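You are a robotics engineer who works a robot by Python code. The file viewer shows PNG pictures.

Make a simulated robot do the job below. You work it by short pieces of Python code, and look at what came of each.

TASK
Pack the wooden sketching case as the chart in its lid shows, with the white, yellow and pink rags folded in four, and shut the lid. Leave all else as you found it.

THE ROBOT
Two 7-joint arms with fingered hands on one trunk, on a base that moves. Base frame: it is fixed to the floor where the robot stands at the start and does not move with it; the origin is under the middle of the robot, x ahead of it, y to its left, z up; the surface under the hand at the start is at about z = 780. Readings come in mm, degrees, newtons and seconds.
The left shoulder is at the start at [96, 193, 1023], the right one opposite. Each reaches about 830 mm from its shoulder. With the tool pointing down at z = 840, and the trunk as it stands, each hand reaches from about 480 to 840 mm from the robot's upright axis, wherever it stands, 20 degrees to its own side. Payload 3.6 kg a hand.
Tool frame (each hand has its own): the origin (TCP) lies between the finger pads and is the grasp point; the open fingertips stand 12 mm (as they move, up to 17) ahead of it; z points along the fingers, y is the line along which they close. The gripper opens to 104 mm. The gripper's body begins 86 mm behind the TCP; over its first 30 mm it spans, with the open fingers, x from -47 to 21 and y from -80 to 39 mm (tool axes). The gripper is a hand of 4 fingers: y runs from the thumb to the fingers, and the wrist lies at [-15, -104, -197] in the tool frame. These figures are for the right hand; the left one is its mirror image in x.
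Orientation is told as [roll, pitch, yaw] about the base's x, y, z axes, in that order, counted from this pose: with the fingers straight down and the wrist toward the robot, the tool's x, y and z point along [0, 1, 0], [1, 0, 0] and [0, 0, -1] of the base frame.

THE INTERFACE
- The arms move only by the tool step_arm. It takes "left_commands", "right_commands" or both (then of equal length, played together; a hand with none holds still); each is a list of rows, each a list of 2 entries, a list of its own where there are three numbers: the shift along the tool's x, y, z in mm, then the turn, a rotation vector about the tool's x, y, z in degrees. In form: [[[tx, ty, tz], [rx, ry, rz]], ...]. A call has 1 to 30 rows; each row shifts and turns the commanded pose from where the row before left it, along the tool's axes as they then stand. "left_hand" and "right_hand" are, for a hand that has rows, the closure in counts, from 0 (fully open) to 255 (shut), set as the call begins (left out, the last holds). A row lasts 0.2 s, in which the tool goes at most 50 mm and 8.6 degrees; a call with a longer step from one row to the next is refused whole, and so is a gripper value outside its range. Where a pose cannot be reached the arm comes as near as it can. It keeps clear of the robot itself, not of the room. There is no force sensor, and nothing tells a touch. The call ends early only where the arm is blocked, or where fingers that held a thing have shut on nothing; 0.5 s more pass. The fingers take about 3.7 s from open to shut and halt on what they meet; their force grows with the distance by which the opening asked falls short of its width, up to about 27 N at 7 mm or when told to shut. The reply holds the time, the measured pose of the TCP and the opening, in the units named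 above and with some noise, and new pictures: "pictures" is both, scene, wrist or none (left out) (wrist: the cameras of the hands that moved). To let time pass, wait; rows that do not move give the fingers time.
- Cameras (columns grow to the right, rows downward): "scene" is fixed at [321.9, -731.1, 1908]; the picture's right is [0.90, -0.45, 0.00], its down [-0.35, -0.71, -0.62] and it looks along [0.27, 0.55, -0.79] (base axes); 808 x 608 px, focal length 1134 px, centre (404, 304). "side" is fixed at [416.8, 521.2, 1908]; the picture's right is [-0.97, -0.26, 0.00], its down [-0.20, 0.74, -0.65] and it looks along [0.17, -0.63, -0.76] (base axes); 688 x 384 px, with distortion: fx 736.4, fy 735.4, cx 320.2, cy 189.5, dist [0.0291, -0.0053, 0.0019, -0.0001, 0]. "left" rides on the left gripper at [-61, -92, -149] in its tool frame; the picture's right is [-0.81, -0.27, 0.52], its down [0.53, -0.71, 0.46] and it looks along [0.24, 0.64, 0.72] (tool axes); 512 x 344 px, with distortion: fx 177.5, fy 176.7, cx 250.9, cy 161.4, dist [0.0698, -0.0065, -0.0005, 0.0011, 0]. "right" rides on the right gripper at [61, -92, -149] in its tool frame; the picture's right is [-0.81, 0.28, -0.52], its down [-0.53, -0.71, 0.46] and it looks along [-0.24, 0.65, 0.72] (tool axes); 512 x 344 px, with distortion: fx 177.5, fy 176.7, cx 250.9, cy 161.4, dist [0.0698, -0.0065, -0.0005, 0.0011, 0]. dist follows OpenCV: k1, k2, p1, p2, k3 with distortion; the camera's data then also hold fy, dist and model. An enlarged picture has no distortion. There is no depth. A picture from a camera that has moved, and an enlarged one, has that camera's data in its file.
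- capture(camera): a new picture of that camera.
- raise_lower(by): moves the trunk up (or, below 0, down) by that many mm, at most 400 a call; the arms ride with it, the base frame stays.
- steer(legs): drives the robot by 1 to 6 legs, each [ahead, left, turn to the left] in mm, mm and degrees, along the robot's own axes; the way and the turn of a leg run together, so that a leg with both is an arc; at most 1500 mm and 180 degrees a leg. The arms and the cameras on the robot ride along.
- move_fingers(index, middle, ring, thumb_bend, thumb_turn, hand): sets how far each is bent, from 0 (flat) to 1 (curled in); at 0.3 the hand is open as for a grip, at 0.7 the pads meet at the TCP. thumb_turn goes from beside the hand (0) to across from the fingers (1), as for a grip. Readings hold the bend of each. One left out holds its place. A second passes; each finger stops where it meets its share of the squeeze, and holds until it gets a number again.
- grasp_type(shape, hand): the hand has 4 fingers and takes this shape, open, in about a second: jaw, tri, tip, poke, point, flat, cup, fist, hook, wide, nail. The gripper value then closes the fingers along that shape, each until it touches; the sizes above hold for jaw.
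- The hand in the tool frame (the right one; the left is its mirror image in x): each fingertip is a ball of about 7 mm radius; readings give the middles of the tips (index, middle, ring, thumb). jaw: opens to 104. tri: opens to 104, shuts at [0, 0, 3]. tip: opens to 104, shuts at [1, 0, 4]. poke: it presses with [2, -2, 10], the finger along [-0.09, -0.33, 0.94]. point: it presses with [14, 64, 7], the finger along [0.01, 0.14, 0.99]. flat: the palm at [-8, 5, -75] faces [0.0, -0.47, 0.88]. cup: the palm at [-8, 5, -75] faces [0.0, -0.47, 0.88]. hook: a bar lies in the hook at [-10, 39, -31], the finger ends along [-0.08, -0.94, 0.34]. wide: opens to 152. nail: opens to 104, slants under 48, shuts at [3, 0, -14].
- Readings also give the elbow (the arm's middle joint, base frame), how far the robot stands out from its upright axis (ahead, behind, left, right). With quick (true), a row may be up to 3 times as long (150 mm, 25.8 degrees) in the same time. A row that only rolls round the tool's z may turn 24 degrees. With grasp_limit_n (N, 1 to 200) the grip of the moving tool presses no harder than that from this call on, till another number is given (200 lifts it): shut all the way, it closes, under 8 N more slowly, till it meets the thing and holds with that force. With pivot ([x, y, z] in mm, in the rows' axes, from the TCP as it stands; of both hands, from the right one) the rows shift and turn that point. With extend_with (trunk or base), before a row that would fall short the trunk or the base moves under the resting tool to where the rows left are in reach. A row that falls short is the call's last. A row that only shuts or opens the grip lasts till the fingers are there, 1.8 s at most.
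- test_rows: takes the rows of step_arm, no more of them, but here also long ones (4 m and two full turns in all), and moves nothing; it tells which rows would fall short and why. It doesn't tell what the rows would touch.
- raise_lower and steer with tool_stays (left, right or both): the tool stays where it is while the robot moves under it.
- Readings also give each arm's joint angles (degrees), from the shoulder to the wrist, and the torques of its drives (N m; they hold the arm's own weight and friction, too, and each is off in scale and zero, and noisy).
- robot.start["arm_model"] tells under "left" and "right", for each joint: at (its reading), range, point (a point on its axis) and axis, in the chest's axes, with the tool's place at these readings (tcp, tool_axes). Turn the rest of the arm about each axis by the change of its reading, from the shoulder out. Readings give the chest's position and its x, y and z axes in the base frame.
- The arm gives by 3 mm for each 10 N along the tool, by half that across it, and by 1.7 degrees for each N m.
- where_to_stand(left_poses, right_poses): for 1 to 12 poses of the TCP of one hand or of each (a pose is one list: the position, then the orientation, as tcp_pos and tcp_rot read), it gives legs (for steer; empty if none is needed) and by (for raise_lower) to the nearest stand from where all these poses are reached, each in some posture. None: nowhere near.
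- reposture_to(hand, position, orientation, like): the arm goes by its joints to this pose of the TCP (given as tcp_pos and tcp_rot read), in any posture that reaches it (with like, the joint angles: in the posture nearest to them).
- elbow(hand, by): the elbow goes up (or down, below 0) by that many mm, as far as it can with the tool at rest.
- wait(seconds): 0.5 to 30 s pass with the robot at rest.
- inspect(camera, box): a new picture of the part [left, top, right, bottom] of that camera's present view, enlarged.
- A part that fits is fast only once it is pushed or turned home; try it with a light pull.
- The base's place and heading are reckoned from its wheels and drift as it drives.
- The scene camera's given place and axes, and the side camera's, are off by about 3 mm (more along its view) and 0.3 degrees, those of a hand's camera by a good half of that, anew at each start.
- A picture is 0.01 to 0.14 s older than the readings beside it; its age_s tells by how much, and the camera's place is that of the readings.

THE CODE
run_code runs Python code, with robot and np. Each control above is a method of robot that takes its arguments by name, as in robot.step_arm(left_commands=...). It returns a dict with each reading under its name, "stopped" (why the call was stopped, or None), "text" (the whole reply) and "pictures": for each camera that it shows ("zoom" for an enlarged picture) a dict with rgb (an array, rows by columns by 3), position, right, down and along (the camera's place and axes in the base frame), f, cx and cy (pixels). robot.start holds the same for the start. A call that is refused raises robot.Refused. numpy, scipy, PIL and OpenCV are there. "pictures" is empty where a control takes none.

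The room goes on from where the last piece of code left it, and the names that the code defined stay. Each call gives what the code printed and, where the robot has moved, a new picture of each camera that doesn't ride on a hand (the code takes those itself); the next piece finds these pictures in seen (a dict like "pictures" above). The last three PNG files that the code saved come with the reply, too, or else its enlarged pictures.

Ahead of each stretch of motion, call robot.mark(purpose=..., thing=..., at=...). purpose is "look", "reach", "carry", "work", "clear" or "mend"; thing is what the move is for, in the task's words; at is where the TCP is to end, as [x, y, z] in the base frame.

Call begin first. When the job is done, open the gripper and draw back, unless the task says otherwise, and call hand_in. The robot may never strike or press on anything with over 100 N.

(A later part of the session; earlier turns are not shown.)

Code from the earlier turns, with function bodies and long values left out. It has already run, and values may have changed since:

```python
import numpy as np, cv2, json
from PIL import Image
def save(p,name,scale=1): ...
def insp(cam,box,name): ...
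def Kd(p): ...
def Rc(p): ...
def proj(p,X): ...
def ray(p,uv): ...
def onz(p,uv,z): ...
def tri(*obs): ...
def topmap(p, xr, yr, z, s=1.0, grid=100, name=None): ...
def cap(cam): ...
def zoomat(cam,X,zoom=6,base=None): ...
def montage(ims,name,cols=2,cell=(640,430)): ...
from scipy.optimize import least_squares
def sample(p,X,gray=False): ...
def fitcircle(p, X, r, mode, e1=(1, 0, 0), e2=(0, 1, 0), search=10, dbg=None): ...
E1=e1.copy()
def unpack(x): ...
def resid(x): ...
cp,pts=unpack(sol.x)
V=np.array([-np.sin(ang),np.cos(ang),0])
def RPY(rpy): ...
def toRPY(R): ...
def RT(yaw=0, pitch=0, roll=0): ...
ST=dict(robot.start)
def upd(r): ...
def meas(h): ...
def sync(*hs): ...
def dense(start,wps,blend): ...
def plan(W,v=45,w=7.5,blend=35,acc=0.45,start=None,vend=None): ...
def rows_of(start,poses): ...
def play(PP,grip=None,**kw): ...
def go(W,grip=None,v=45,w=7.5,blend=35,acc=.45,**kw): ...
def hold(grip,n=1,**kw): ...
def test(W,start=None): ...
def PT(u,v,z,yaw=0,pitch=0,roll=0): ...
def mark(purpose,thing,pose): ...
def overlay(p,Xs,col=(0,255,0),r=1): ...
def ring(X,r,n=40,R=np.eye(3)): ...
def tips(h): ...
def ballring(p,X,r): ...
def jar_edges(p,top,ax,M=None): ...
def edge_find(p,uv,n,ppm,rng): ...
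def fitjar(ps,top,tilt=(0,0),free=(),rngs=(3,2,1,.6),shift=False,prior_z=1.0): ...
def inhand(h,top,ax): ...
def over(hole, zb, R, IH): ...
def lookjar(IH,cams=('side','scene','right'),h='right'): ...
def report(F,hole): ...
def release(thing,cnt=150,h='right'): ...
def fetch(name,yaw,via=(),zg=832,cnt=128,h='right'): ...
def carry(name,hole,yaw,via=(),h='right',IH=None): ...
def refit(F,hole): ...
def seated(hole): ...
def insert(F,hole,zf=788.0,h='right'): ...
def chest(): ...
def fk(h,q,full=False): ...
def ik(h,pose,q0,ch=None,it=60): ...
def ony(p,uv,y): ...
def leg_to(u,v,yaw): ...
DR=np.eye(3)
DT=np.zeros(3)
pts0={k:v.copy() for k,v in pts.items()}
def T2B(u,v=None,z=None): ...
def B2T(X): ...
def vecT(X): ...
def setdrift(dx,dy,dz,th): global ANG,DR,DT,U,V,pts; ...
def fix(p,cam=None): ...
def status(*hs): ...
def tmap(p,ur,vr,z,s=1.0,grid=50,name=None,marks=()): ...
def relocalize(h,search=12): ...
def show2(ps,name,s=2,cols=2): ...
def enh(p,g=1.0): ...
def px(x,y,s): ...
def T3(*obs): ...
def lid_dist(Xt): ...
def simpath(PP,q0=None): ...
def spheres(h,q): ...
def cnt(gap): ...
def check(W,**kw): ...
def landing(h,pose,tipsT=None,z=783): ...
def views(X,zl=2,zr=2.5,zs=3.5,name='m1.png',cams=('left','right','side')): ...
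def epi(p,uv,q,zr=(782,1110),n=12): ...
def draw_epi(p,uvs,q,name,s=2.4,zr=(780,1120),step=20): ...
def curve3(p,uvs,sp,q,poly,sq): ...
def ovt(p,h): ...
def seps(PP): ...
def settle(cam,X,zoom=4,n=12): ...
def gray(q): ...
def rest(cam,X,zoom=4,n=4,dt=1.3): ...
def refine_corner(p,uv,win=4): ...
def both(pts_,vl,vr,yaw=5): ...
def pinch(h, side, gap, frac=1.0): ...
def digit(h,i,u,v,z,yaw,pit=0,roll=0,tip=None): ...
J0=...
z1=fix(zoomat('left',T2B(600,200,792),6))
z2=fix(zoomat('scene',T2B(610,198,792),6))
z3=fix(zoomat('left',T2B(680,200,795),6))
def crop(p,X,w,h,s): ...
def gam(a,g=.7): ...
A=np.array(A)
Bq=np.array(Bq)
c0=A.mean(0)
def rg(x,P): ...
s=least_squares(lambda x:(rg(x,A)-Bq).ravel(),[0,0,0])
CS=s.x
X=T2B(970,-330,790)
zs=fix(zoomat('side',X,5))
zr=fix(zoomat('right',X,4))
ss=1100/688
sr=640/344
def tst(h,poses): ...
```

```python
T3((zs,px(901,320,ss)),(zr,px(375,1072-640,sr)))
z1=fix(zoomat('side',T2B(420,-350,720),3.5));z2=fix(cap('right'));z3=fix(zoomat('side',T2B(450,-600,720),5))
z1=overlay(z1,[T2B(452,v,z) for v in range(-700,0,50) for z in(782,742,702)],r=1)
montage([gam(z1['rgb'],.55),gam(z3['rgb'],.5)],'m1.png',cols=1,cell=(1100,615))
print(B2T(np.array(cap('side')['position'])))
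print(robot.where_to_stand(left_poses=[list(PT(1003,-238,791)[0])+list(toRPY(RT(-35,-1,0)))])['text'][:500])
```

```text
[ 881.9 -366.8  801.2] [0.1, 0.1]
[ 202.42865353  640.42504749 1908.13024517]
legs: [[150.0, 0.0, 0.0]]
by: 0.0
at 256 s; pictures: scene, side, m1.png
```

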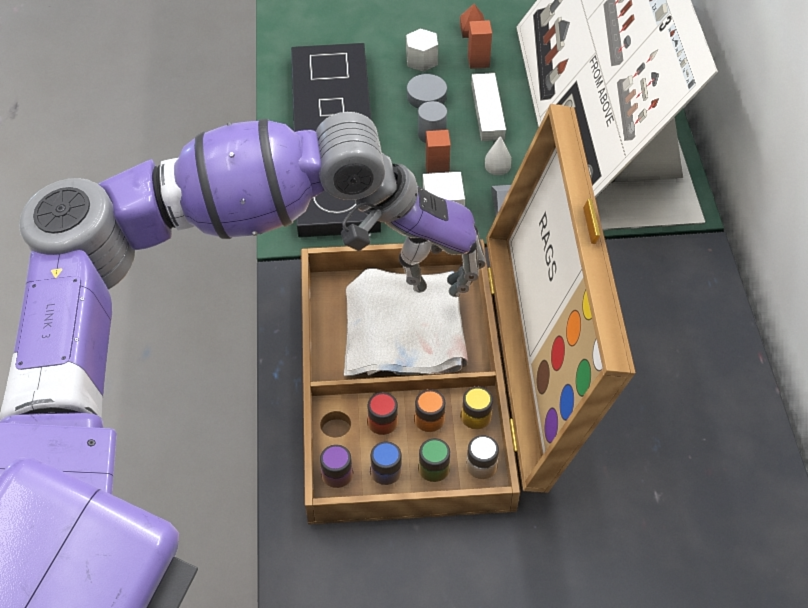

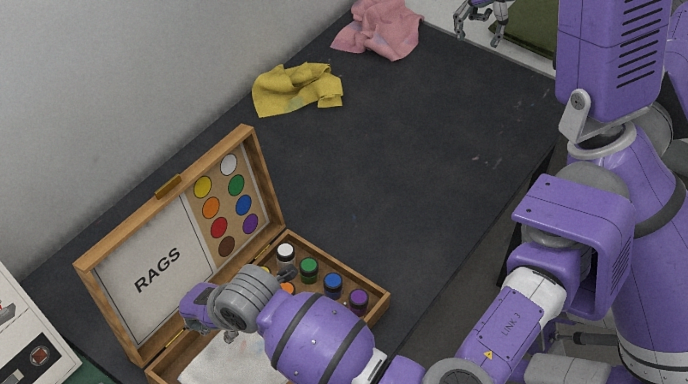

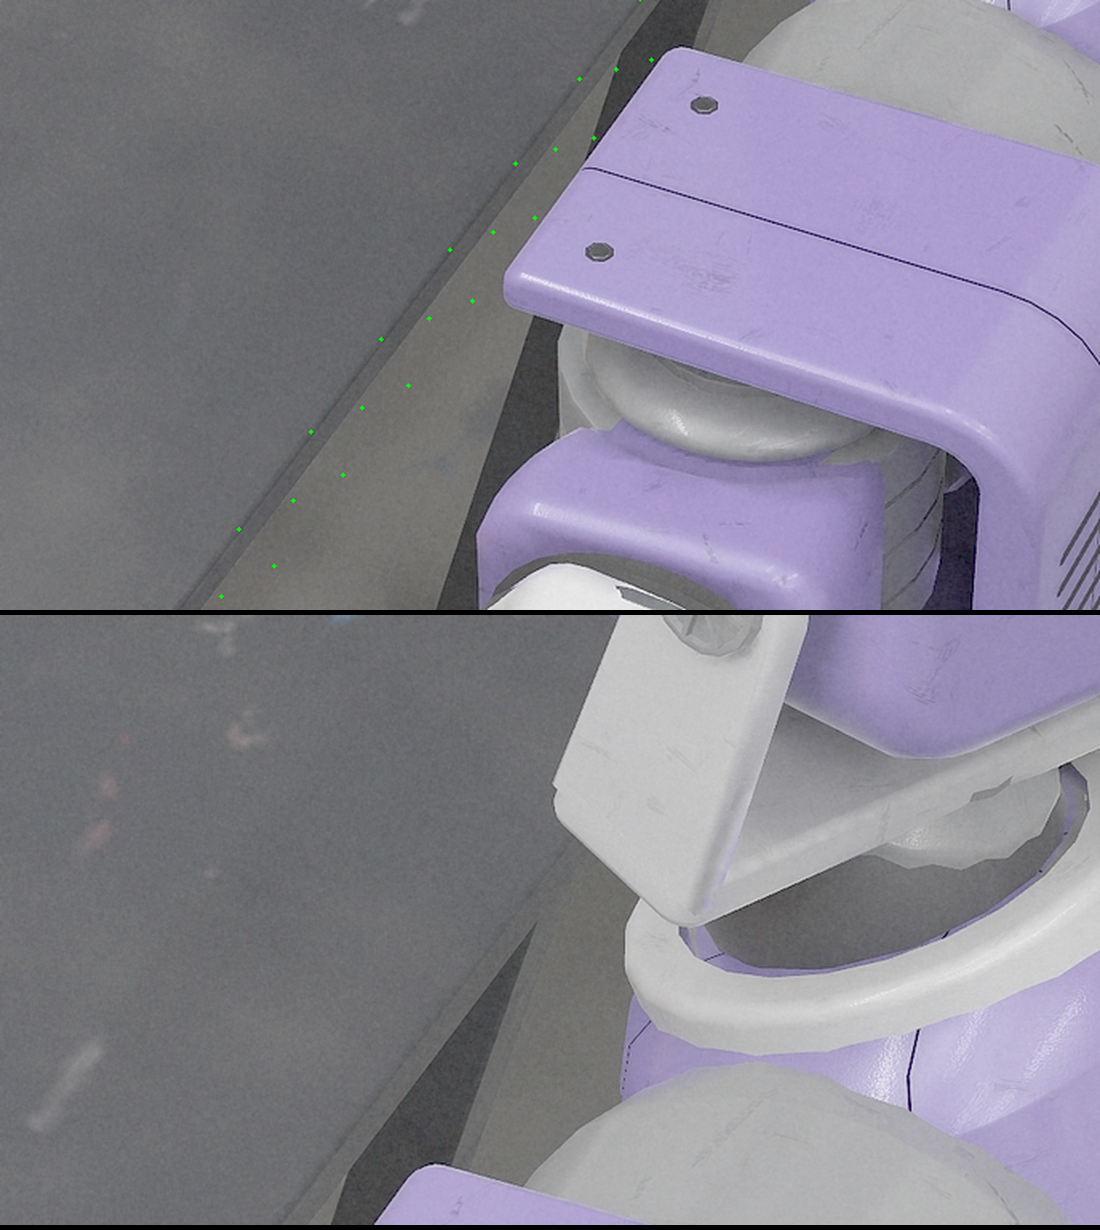

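```python
A=np.array([997.4,-214]);d1=np.array([-.633,-.774]);n1=np.array([.774,-.633])
th=A+22*d1+9*n1;print(th)
tipT=[1.5,-30,3.3]
pre=digit('left',3,th[0]-8,th[1]+5,822,-39,-20,tip=tipT);touch=digit('left',3,th[0],th[1],788,-39,-20,tip=tipT)
W={'left':[PT(640,215,955,0,0),PT(690,-60,950,-12,-8),PT(890,-200,885,-34,-18),pre]}
s,t=check({'left':W['left']+[touch]},blend=[45,70,50,10,0])
print(B2T(pre[0]),B2T(touch[0]))
```

```text
[ 990.44  -236.725]
{'ik': 0, 'lid': 14, 'arms': 354, 'wall': 22, 'q': {'left': array([114.,   4., -59.,  23.,  90., -39., -39.])}, 'elb': {'left': array([607., -85., 969.])}} every row is in reach
[1002.52723058 -249.92145794  835.36158995] [1010.52723058 -254.92145794  801.36158995]
at 256 s; pictures: scene, side
```

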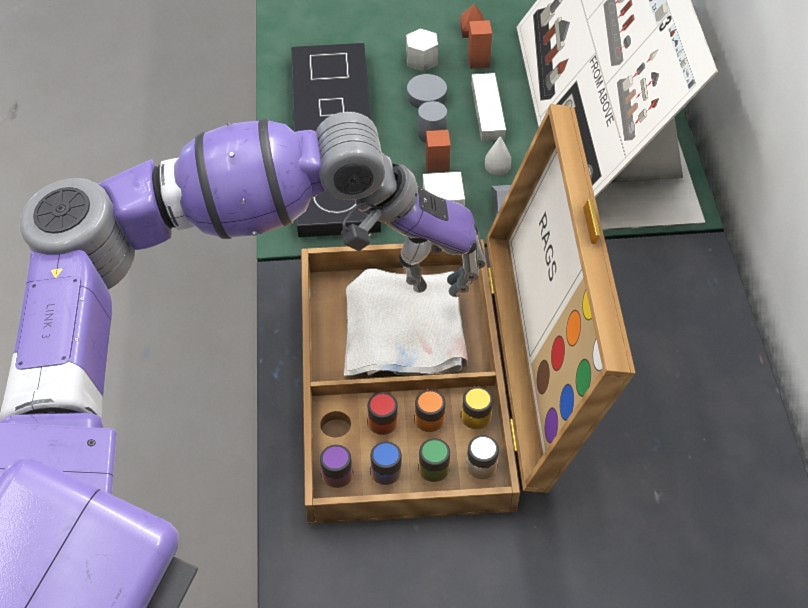

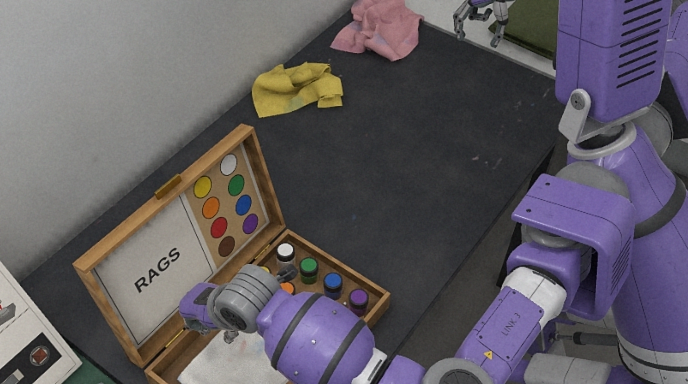

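```python
def lidprofile(W,**kw):
    PP=plan(W,**kw);q=np.array(ST['left_joint angles'],float);out=[]
    for p in PP['left']:
        q,e=ik('left',p,q,it=25);S=spheres('left',q);d=lid_dist(B2T(S[0]))-S[1];out.append((int(d.min()),int(d.argmin())))
    print(out);return min(o[0] for o in out)
W={'left':[PT(630,215,955,0,0),PT(660,-90,950,-12,-8),PT(880,-225,890,-34,-18),pre]}
m=lidprofile(W,blend=[45,70,50,10])
assert m>=18
mark('reach','yellow rag',touch)
go(W,{'left':cnt(44)},blend=[45,70,50,10])
status('left');print(ST['left_fingertips'])
L=landing('left',digit('left',3,th[0],th[1],788,-39,-20))
zl=fix(zoomat('left',T2B(1000,-250,785),3));zr=fix(zoomat('right',T2B(1000,-260,800),6))
montage([overlay(zl,L),overlay(zr,L)],'m1.png',cell=(768,516))
```

```text
[(39, 19), (57, 19), (82, 19), (92, 19), (88, 19), (85, 19), (81, 19), (78, 19), (84, 19), (98, 15), (103, 15), (110, 15), (112, 13), (90, 8), (62, 8), (39, 8), (24, 8), (22, 7), (31, 7), (39, 7)]
left T [1002.9 -249.4  835.7] rpy [  0. -20. -39.] err [0.3 0.5 0.4] [-0. -0. -0.] gap 42.9 q [115.7, 10.6, -64.6, 36.0, 87.1, -40.9, -26.9] elb [606. -51. 976.]
t 261.7 stopped None
[[-8.4, 29.3, 4.2], [8.5, 28.9, 3.7], [24.8, -7.4, -55.6], [0.8, -29.6, 2.4]]
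[[1028.1 -279.1  806.5]
 [ 990.4 -236.7  788. ]]
at 262 s; pictures: scene, side, m1.png
```

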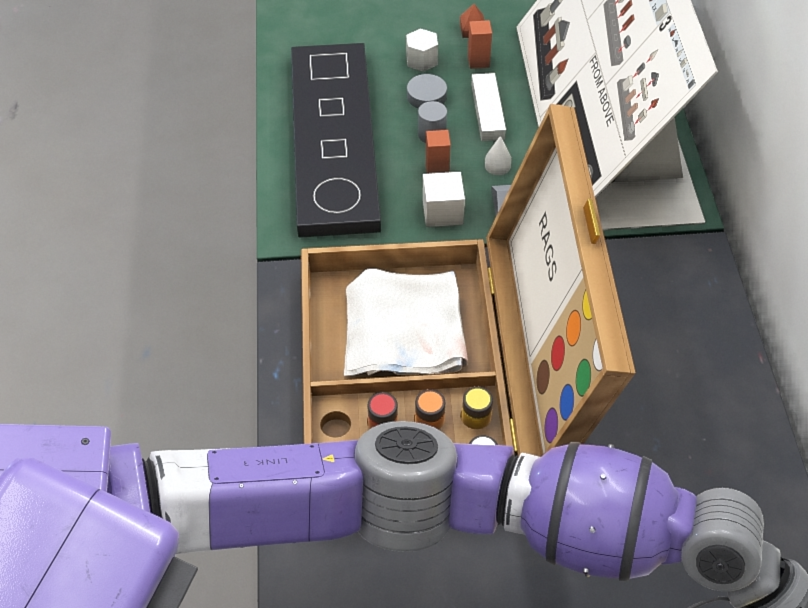

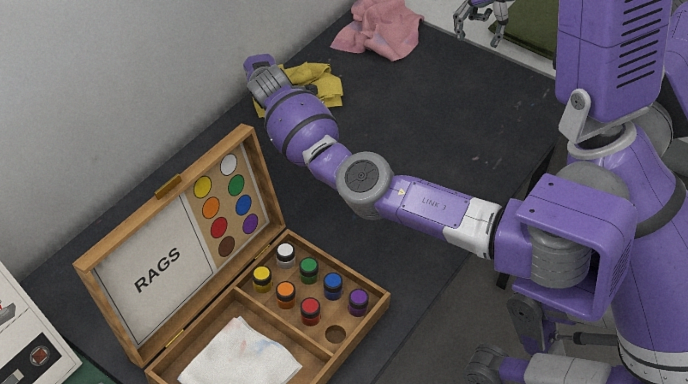

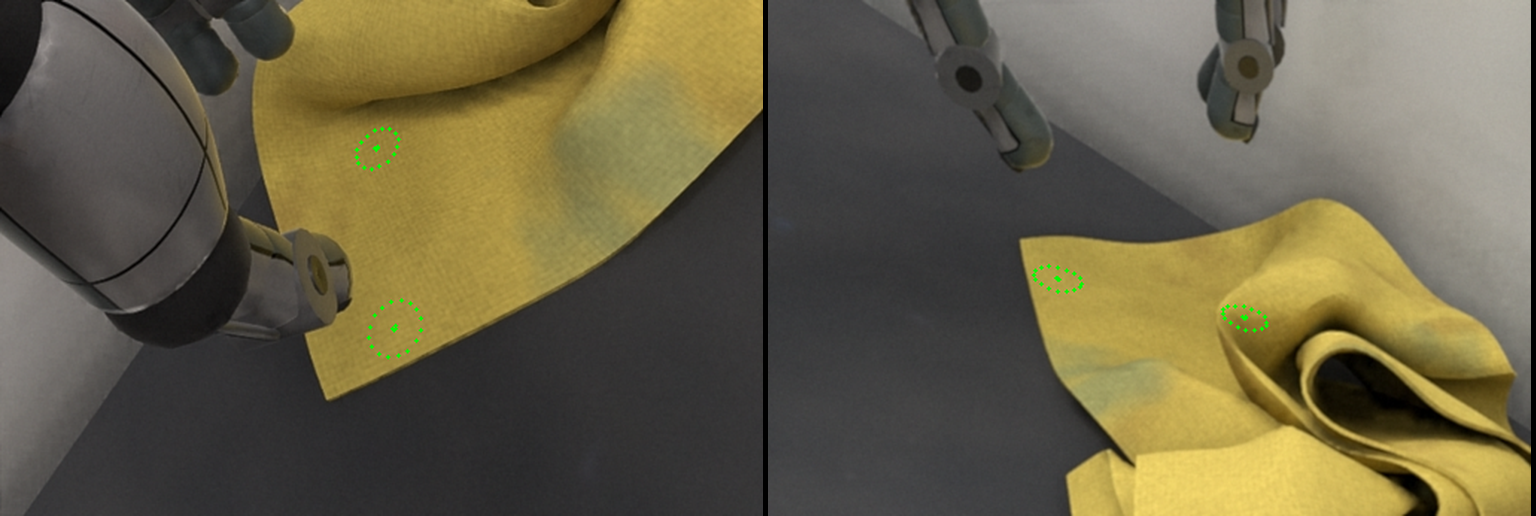

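```python
W={'left':[digit('left',3,th[0],th[1],787.5,-39,-20),digit('left',3,912,-222,787.5,-32,-14)]}
s,t=check(W,v=[14,22],blend=0.5);m=lidprofile(W,v=[14,22],blend=.5)
assert m>=15 and s['ik']<2
mark('work','yellow rag',W['left'][-1])
go({'left':W['left'][:1]},v=14)
go({'left':W['left'][1:]},v=22)
status('left');print(B2T(tips('left')).round(1))
zl=fix(zoomat('left',T2B(925,-250,785),2));zr=fix(zoomat('right',T2B(920,-300,800),3.5))
montage([zl,zr],'m1.png',cell=(768,516))
```

```text
{'ik': 0, 'lid': 27, 'arms': 349, 'wall': 22, 'q': {'left': array([113.,  26., -77.,  70.,  64., -42.,  15.])}, 'elb': {'left': array([585.,  27., 959.])}} every row is in reach
[(40, 7), (42, 7), (48, 7), (56, 7), (36, 7), (28, 7), (26, 7), (27, 7), (28, 7)]
left T [ 935.8 -237.5  800. ] rpy [ -0.1 -14.2 -31.9] err [0.4 0.1 3. ] [-0.2 -0.   0. ] gap 45.6 q [113.1, 25.7, -76.7, 69.8, 64.1, -42.3, 15.4] elb [585.  27. 960.]
t 264.8 stopped None
[[ 956.4 -260.2  803.2]
 [ 964.9 -245.6  803.5]
 [ 931.3 -205.3  852.1]
 [ 911.1 -221.7  789.1]]
at 265 s; pictures: scene, side, m1.png
```

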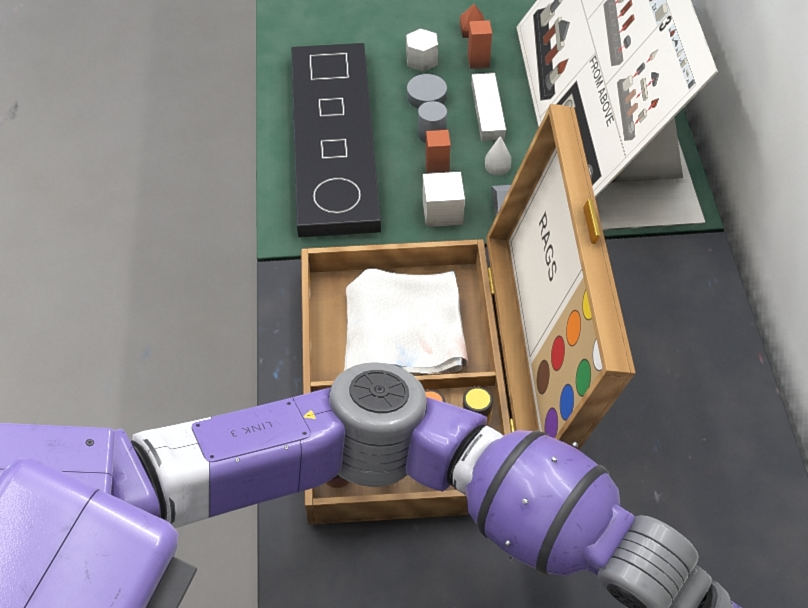

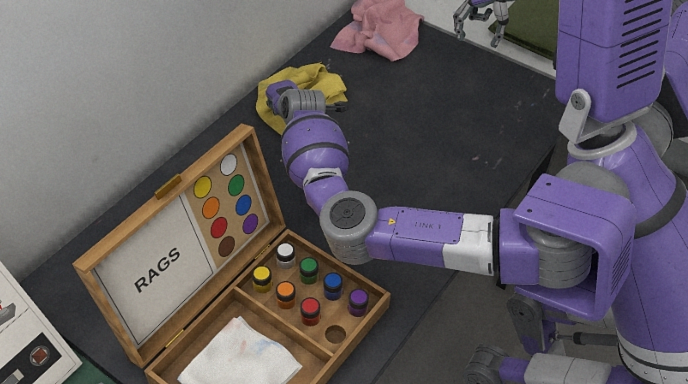

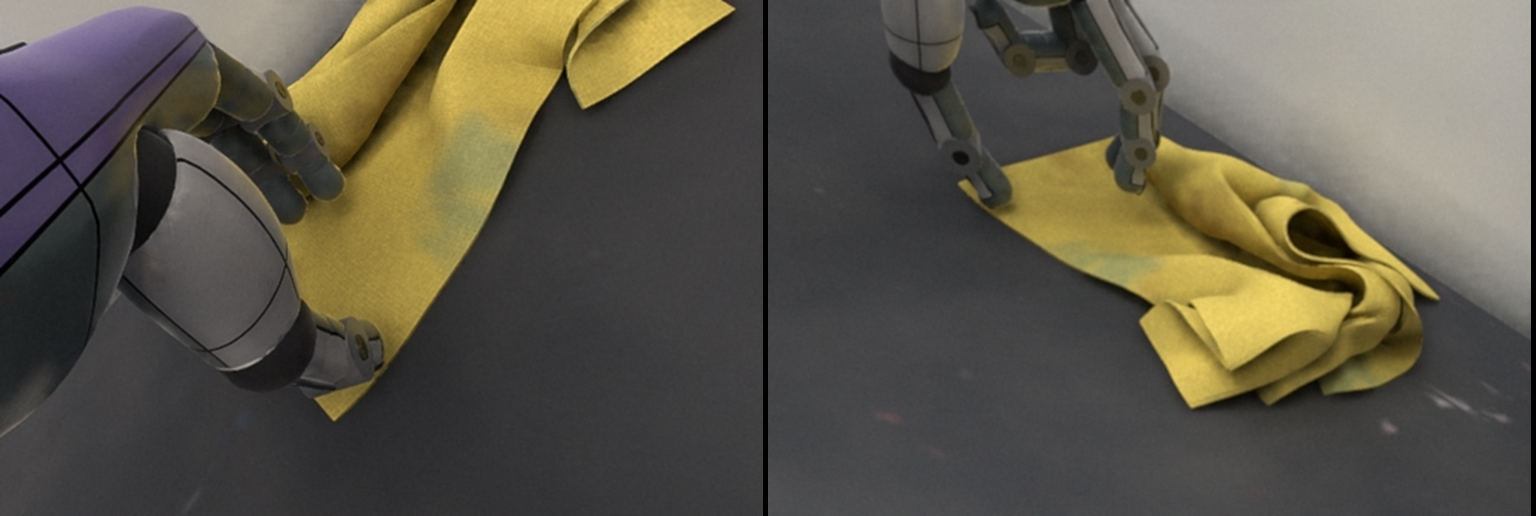

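```python
print('A');T3((zl,px(335,420,1.5)),(zr,px(958-768,183,1.5)))
print('B');T3((zl,px(734,9,1.5)),(zr,px(1192-768,407,1.5)))
print('U');T3((zl,px(585,108,1.5)),(zr,px(1140-768,322,1.5)))
for uv in[(400,343),(478,233),(530,123)]: print(B2T(onz(zl,px(*uv,1.5),784)).round(1))
z1=fix(zoomat('left',T2B(900,-370,790),3));z2=fix(zoomat('right',T2B(900,-360,790),6))
montage([enh(z1),enh(z2)],'m1.png',cell=(768,516))
tmap(fix(zoomat('right',T2B(920,-320,800),3)),(820,1080),(-480,-170),784,s=3,name='t.png');
```

```text
A
[ 907.4 -200.6  784.5] [0.3, 0.3]
B
[ 873.1 -373.1  784.2] [0.6, 0.6]
U
[ 894.6 -323.7  788.1] [0.5, 0.5]
[ 904.8 -229.8  784.1]
[ 904.5 -272.   784.1]
[ 913.1 -317.2  784.1]
at 265 s; pictures: m1.png, t.png
```

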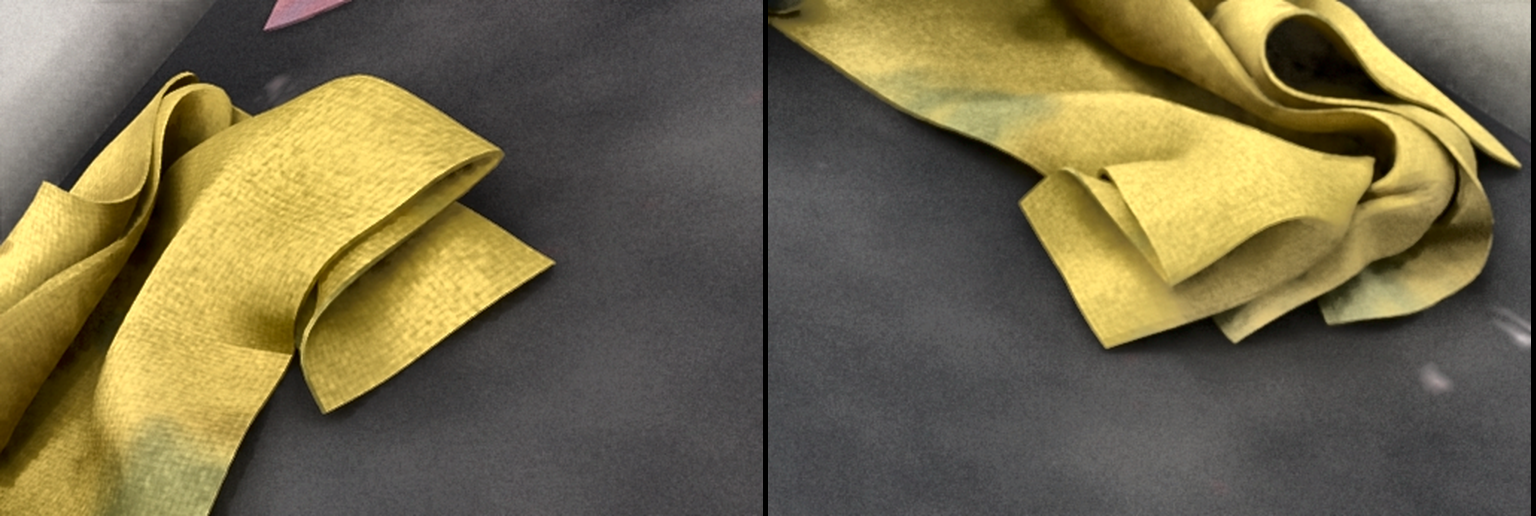

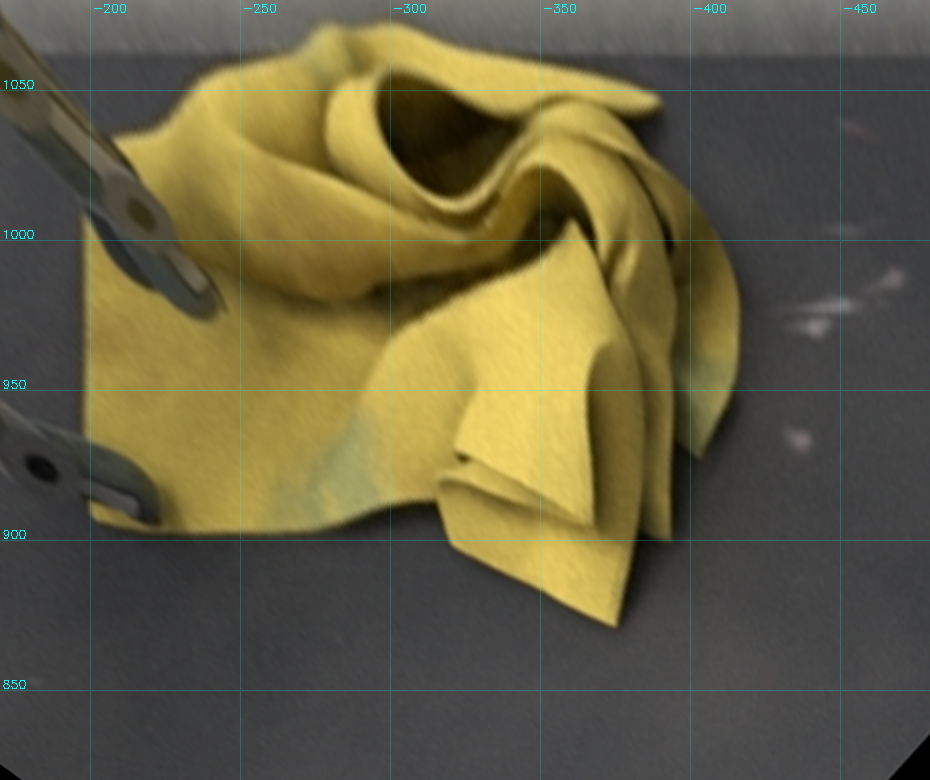

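```python
tipT=[0.8,-29.6,2.4]
P=digit('left',3,911.5,-222,787.0,-6,-0.5,tip=tipT);print(B2T(P[0]))
W={'left':[P]}
s,t=check(W);m=lidprofile(W)
assert m>=15 and s['ik']<2
mark('reach','yellow rag',P)
go(W,v=15,w=6)
status('left');print(B2T(tips('left')).round(1))
z0=fix(zoomat('right',T2B(940,-222,800),6))
pinch('left',0,44)
status('left');print(ST['left_fingertips'])
zl=fix(zoomat('left',T2B(935,-230,795),3));zr=fix(zoomat('right',T2B(940,-222,800),6))
montage([z0,zr,zl],'m1.png',cell=(768,516))
```

```text
[ 940.83227548 -225.88735301  789.65821407]
{'ik': 0, 'lid': 30, 'arms': 309, 'wall': 79, 'q': {'left': array([118.,  15., -80.,  58.,  55., -63.,  42.])}, 'elb': {'left': array([604., -28., 980.])}} every row is in reach
[(29, 7), (34, 7), (42, 7), (51, 7), (61, 7), (67, 7), (70, 7)]
left T [ 941.  -225.8  792.9] rpy [-0.1 -0.6 -6.3] err [0.1 0.1 3.3] [-0.1 -0.  -0.3] gap 45.2 q [118.3, 15.4, -79.9, 58.6, 55.3, -62.4, 41.2] elb [604. -27. 982.]
t 267.1 stopped None
[[ 969.2 -237.4  789.1]
 [ 970.7 -220.6  789.5]
 [ 935.8 -200.2  848.4]
 [ 910.1 -222.1  789.2]]
left T [ 940.8 -226.1  793.3] rpy [-0.2 -0.8 -6.2] err [-0.1 -0.2  3.7] [-0.3 -0.2 -0.2] gap 0.0 q [118.3, 15.5, -79.9, 58.9, 55.1, -62.4, 41.6] elb [605. -27. 982.]
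t 271.3 stopped None
[[-10.0, 1.1, 3.8], [8.8, 1.5, 3.8], [24.6, -4.2, -66.2], [0.2, -7.7, 3.8]]
at 271 s; pictures: scene, side, m1.png
```

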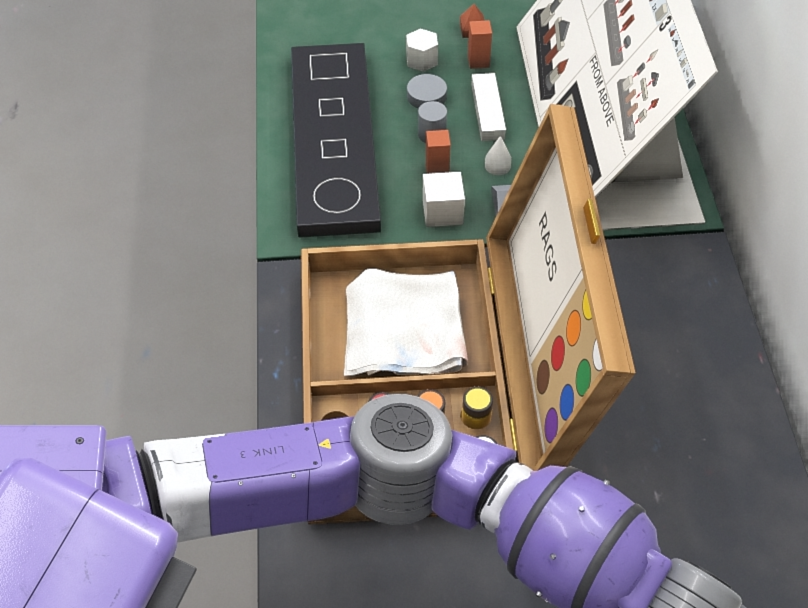

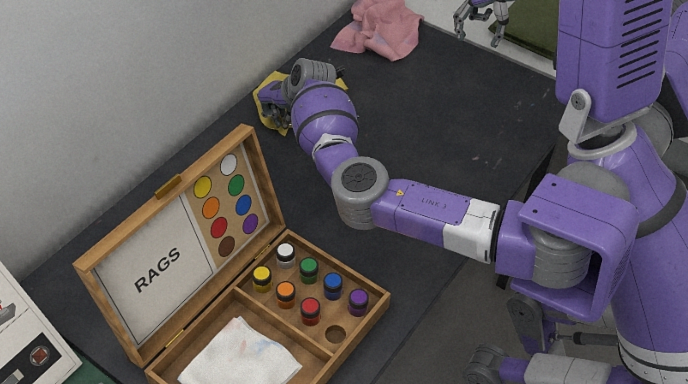

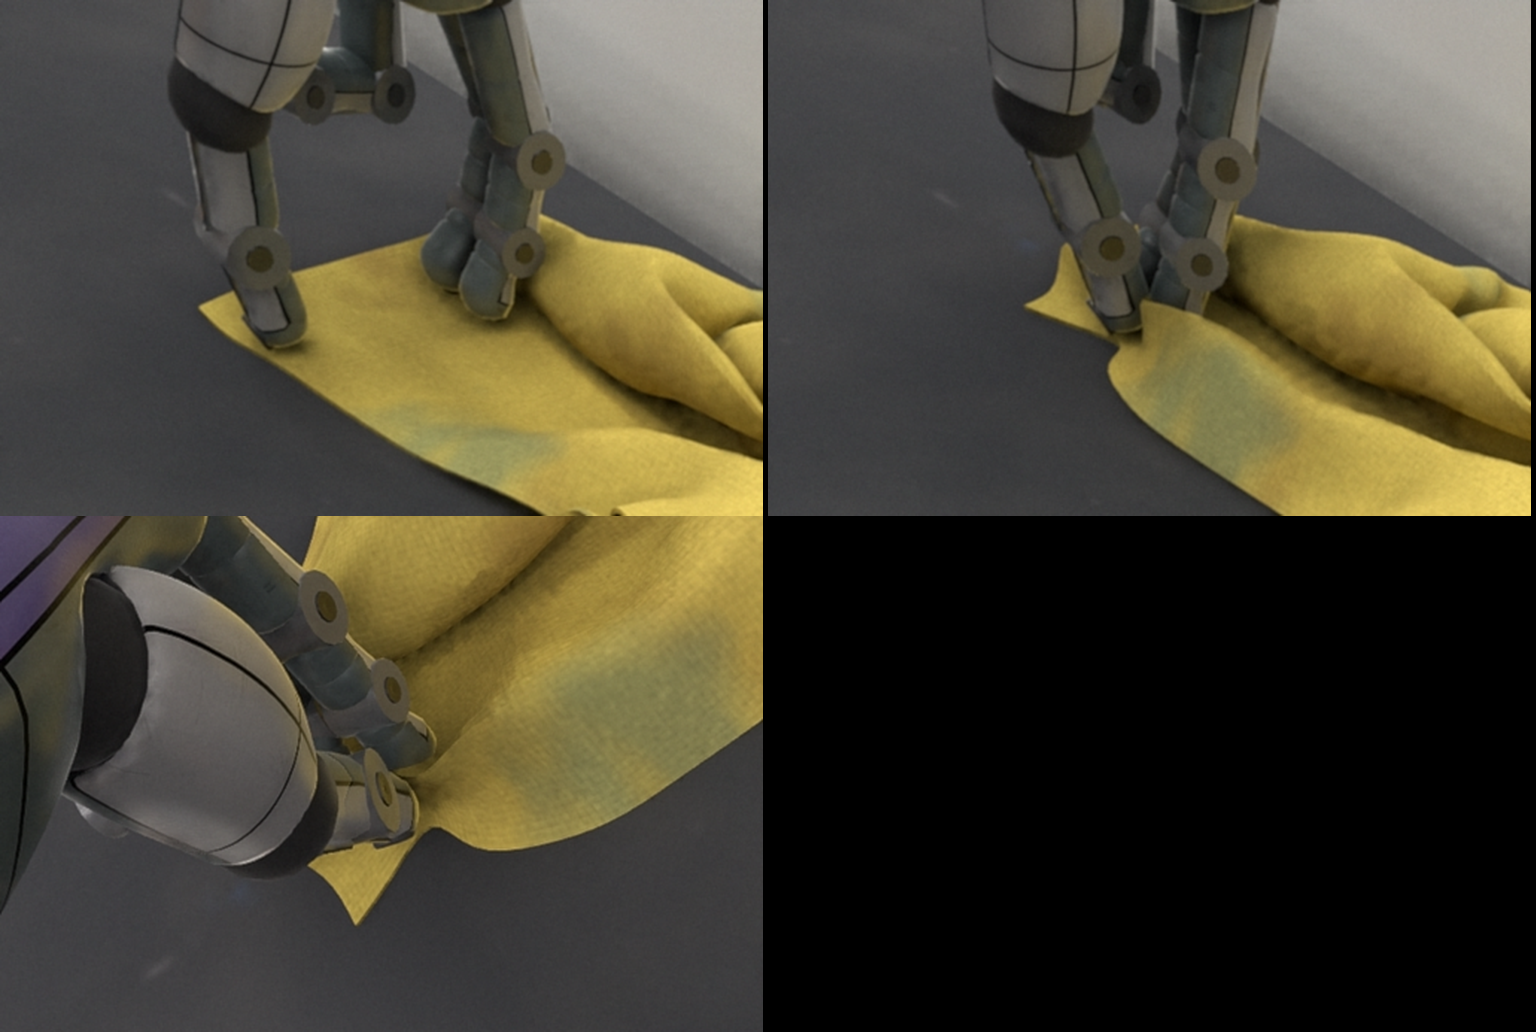

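```python
W={'left':[PT(925,-228,850,-6,0),PT(860,-235,990,-6,0),PT(790,-240,1120,-6,0)],
   'right':[PT(698,-590,900,14,19),PT(720,-555,900,8,0,36),PT(745,-510,900,3,0,50)]}
W['right'][0]=PT(698,-590,900,14,0,20)
s,t=check(W,v=[22,28,22],blend=30)
assert s['ik']<2 and s['lid']>15 and s['arms']>40 and 'short' not in t
mark('work','yellow rag',W['left'][-1])
go(W,{'right':cnt(48)},v=[22,28,22],blend=30,acc=.25)
status()
X=T2B(800,-270,930)
o=views(X,zl=1.6,zr=1.6,zs=2.5)
```

```text
{'ik': 0, 'lid': 70, 'arms': 296, 'wall': 80, 'q': {'left': array([ 149.,   19.,  -66.,   77.,   75., -102.,   49.]), 'right': array([-19., 101.,  50., 106., 135., -32.,  15.])}, 'elb': {'left': array([ 573.,   -7., 1151.]), 'right': array([ 378., -770., 1053.])}} every row is in reach
left T [ 790.1 -239.3 1119.9] rpy [-0.2 -0.2 -6.1] err [ 0.1  0.7 -0.1] [-0.3 -0.1 -0.1] gap 0.0 q [149.8, 19.2, -66.8, 77.5, 75.0, -101.4, 48.9] elb [ 573.   -4. 1151.]
right T [ 745.5 -511.   900.1] rpy [49.9 -0.2  3.1] err [ 0.5 -1.   0.1] [-0.2 -0.2  0.1] gap 49.1 q [-18.2, 100.8, 49.2, 106.4, 134.6, -31.9, 14.4] elb [ 378. -771. 1052.]
t 275.5 stopped None
at 278 s; pictures: scene, side, m1.png
```

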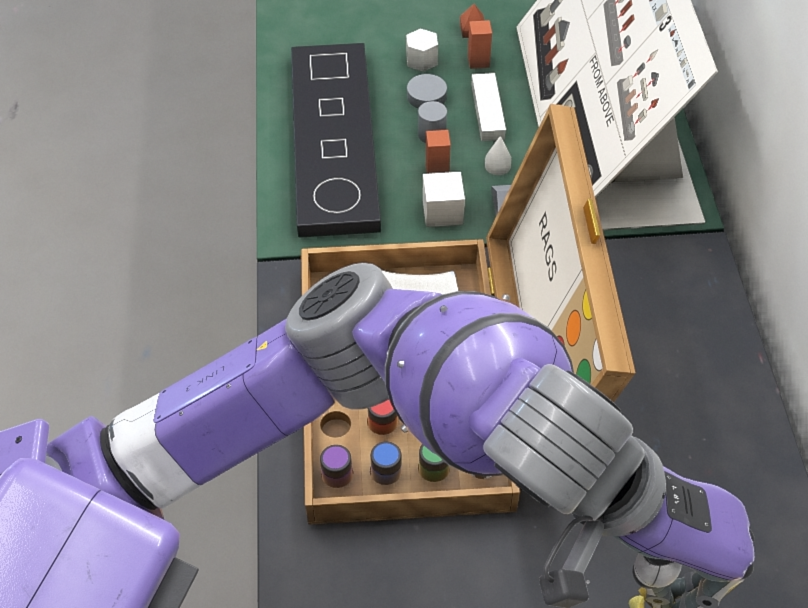

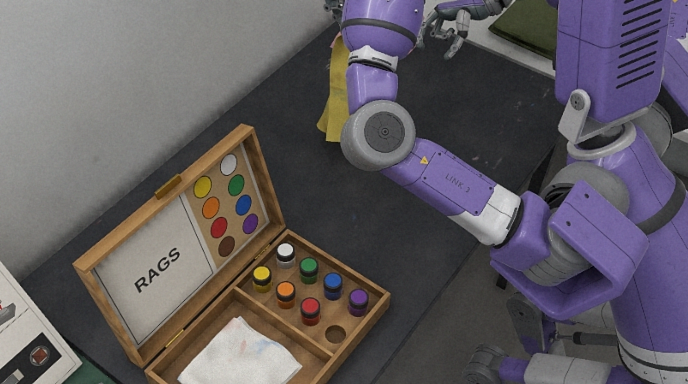

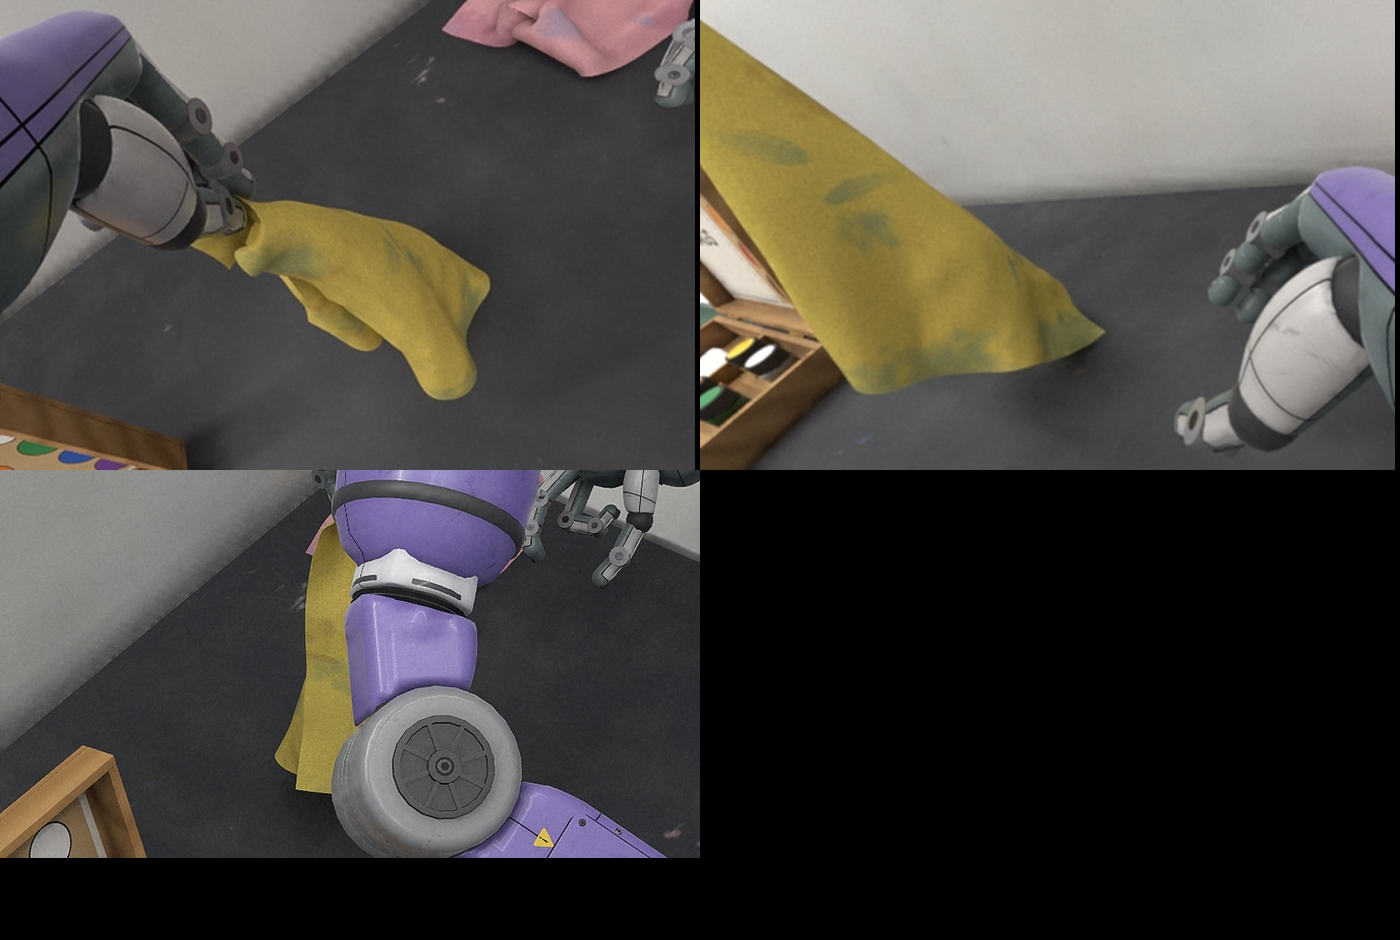

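```python
rest('right',T2B(790,-260,880),zoom=2,n=4,dt=1.5)
pr=fix(cap('right'));pl=fix(zoomat('left',T2B(780,-250,920),2.6));pd=fix(zoomat('side',T2B(790,-250,930),3.2));pr2=fix(zoomat('right',T2B(780,-250,880),2.5))
montage([enh(pr),enh(pl),enh(pd),enh(pr2)],'m1.png',cell=(768,516))
```

```text
change 2311 280.7
change 1396 282.2
change 655 283.7
change 1661 285.2
at 285 s; pictures: scene, side, m1.png
```

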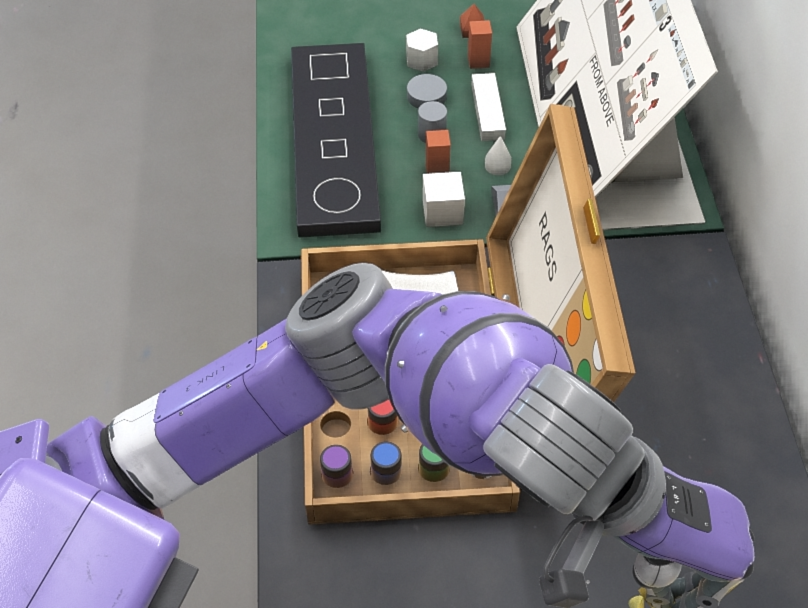

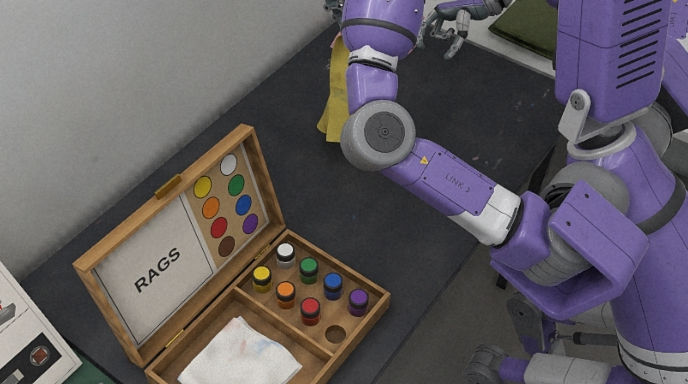

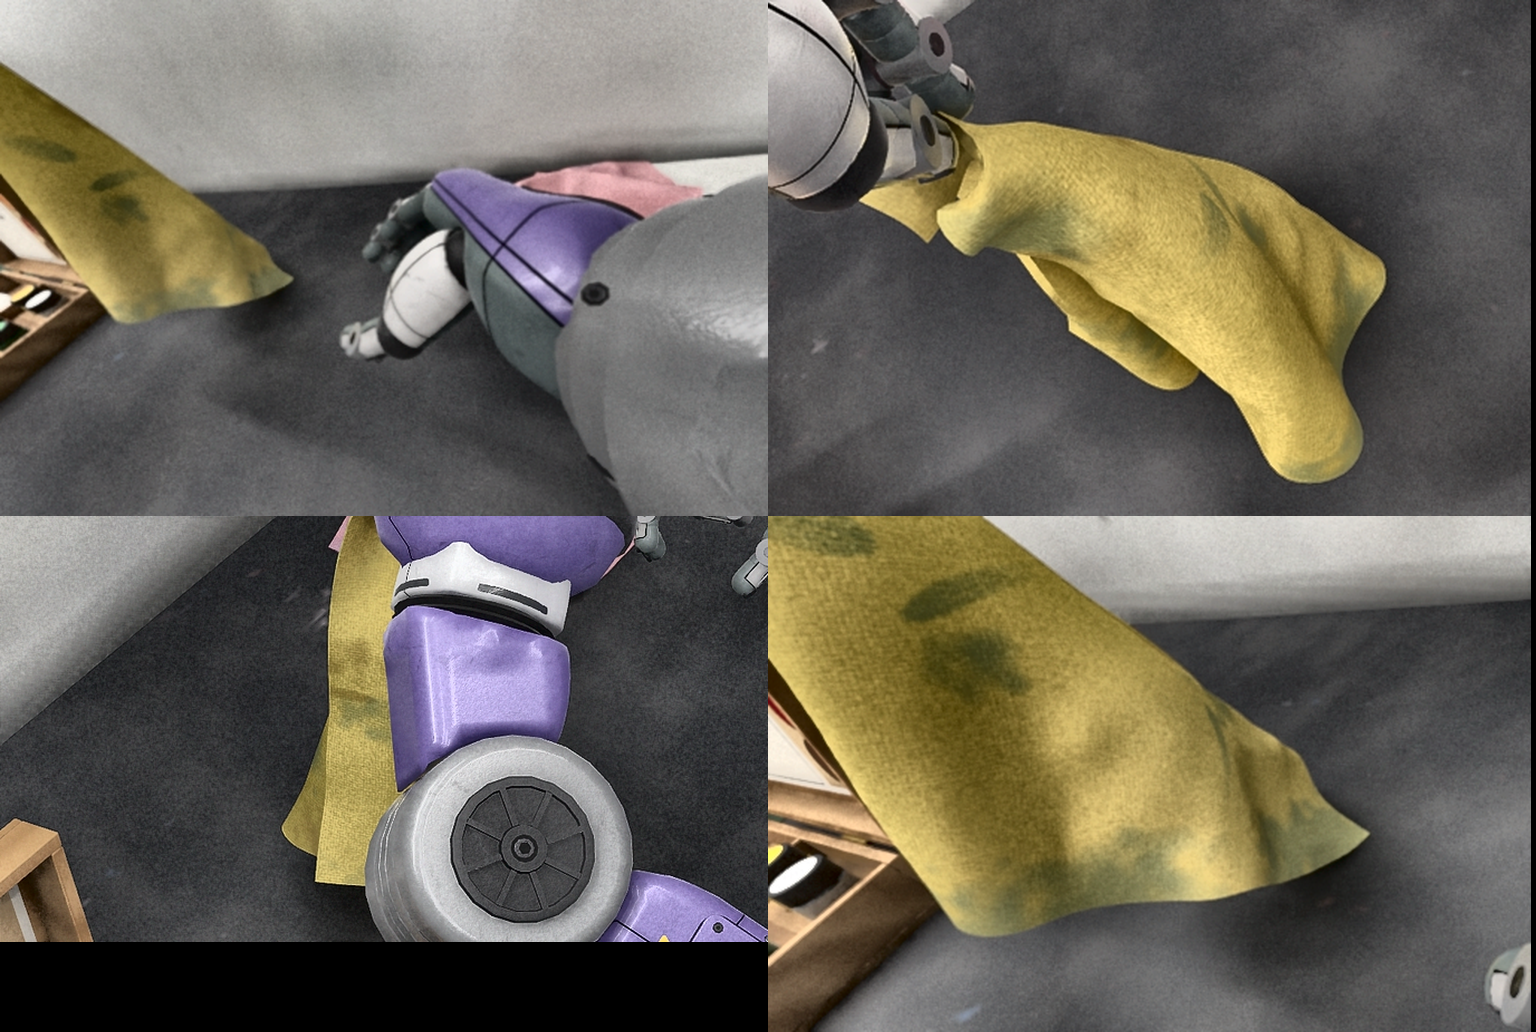

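```python
s_d=768/688
print('corner');T3((pd,px(317,883-516,s_d)),(pl,px(1070-768,330,1.5)))
print('lobe');T3((pr2,px(975-768,935-516,1.5)),(pl,px(1320-768,482,1.5)))
print('tail');T3((pr2,px(1368-768,833-516,1.5)),(pl,px(1385-768,270,1.5)))
a=fix(zoomat('left',T2B(790,-235,1090),5));b=fix(zoomat('left',T2B(775,-215,880),6));c=fix(zoomat('side',T2B(800,-230,1060),6));d=fix(zoomat('side',T2B(800,-230,890),6))
montage([enh(a),enh(b),enh(c),enh(d)],'m1.png',cell=(768,516))
e=fix(zoomat('scene',T2B(780,-180,1100),5));save(enh(e),'z.png')
print(B2T(np.array(pl['position'])),B2T(np.array(pr2['position'])))
```

```text
corner
[ 792.  -181.8  862.5] [0.9, 0.9]
lobe
[ 693.3 -248.2  877.6] [0.4, 0.4]
tail
[ 776.3 -339.4  817.5] [27.8, 27.8]
[ 692.33283705 -287.95309655 1268.82780425] [ 658.17635526 -589.86615714 1042.62736118]
at 285 s; pictures: m1.png, z.png
```

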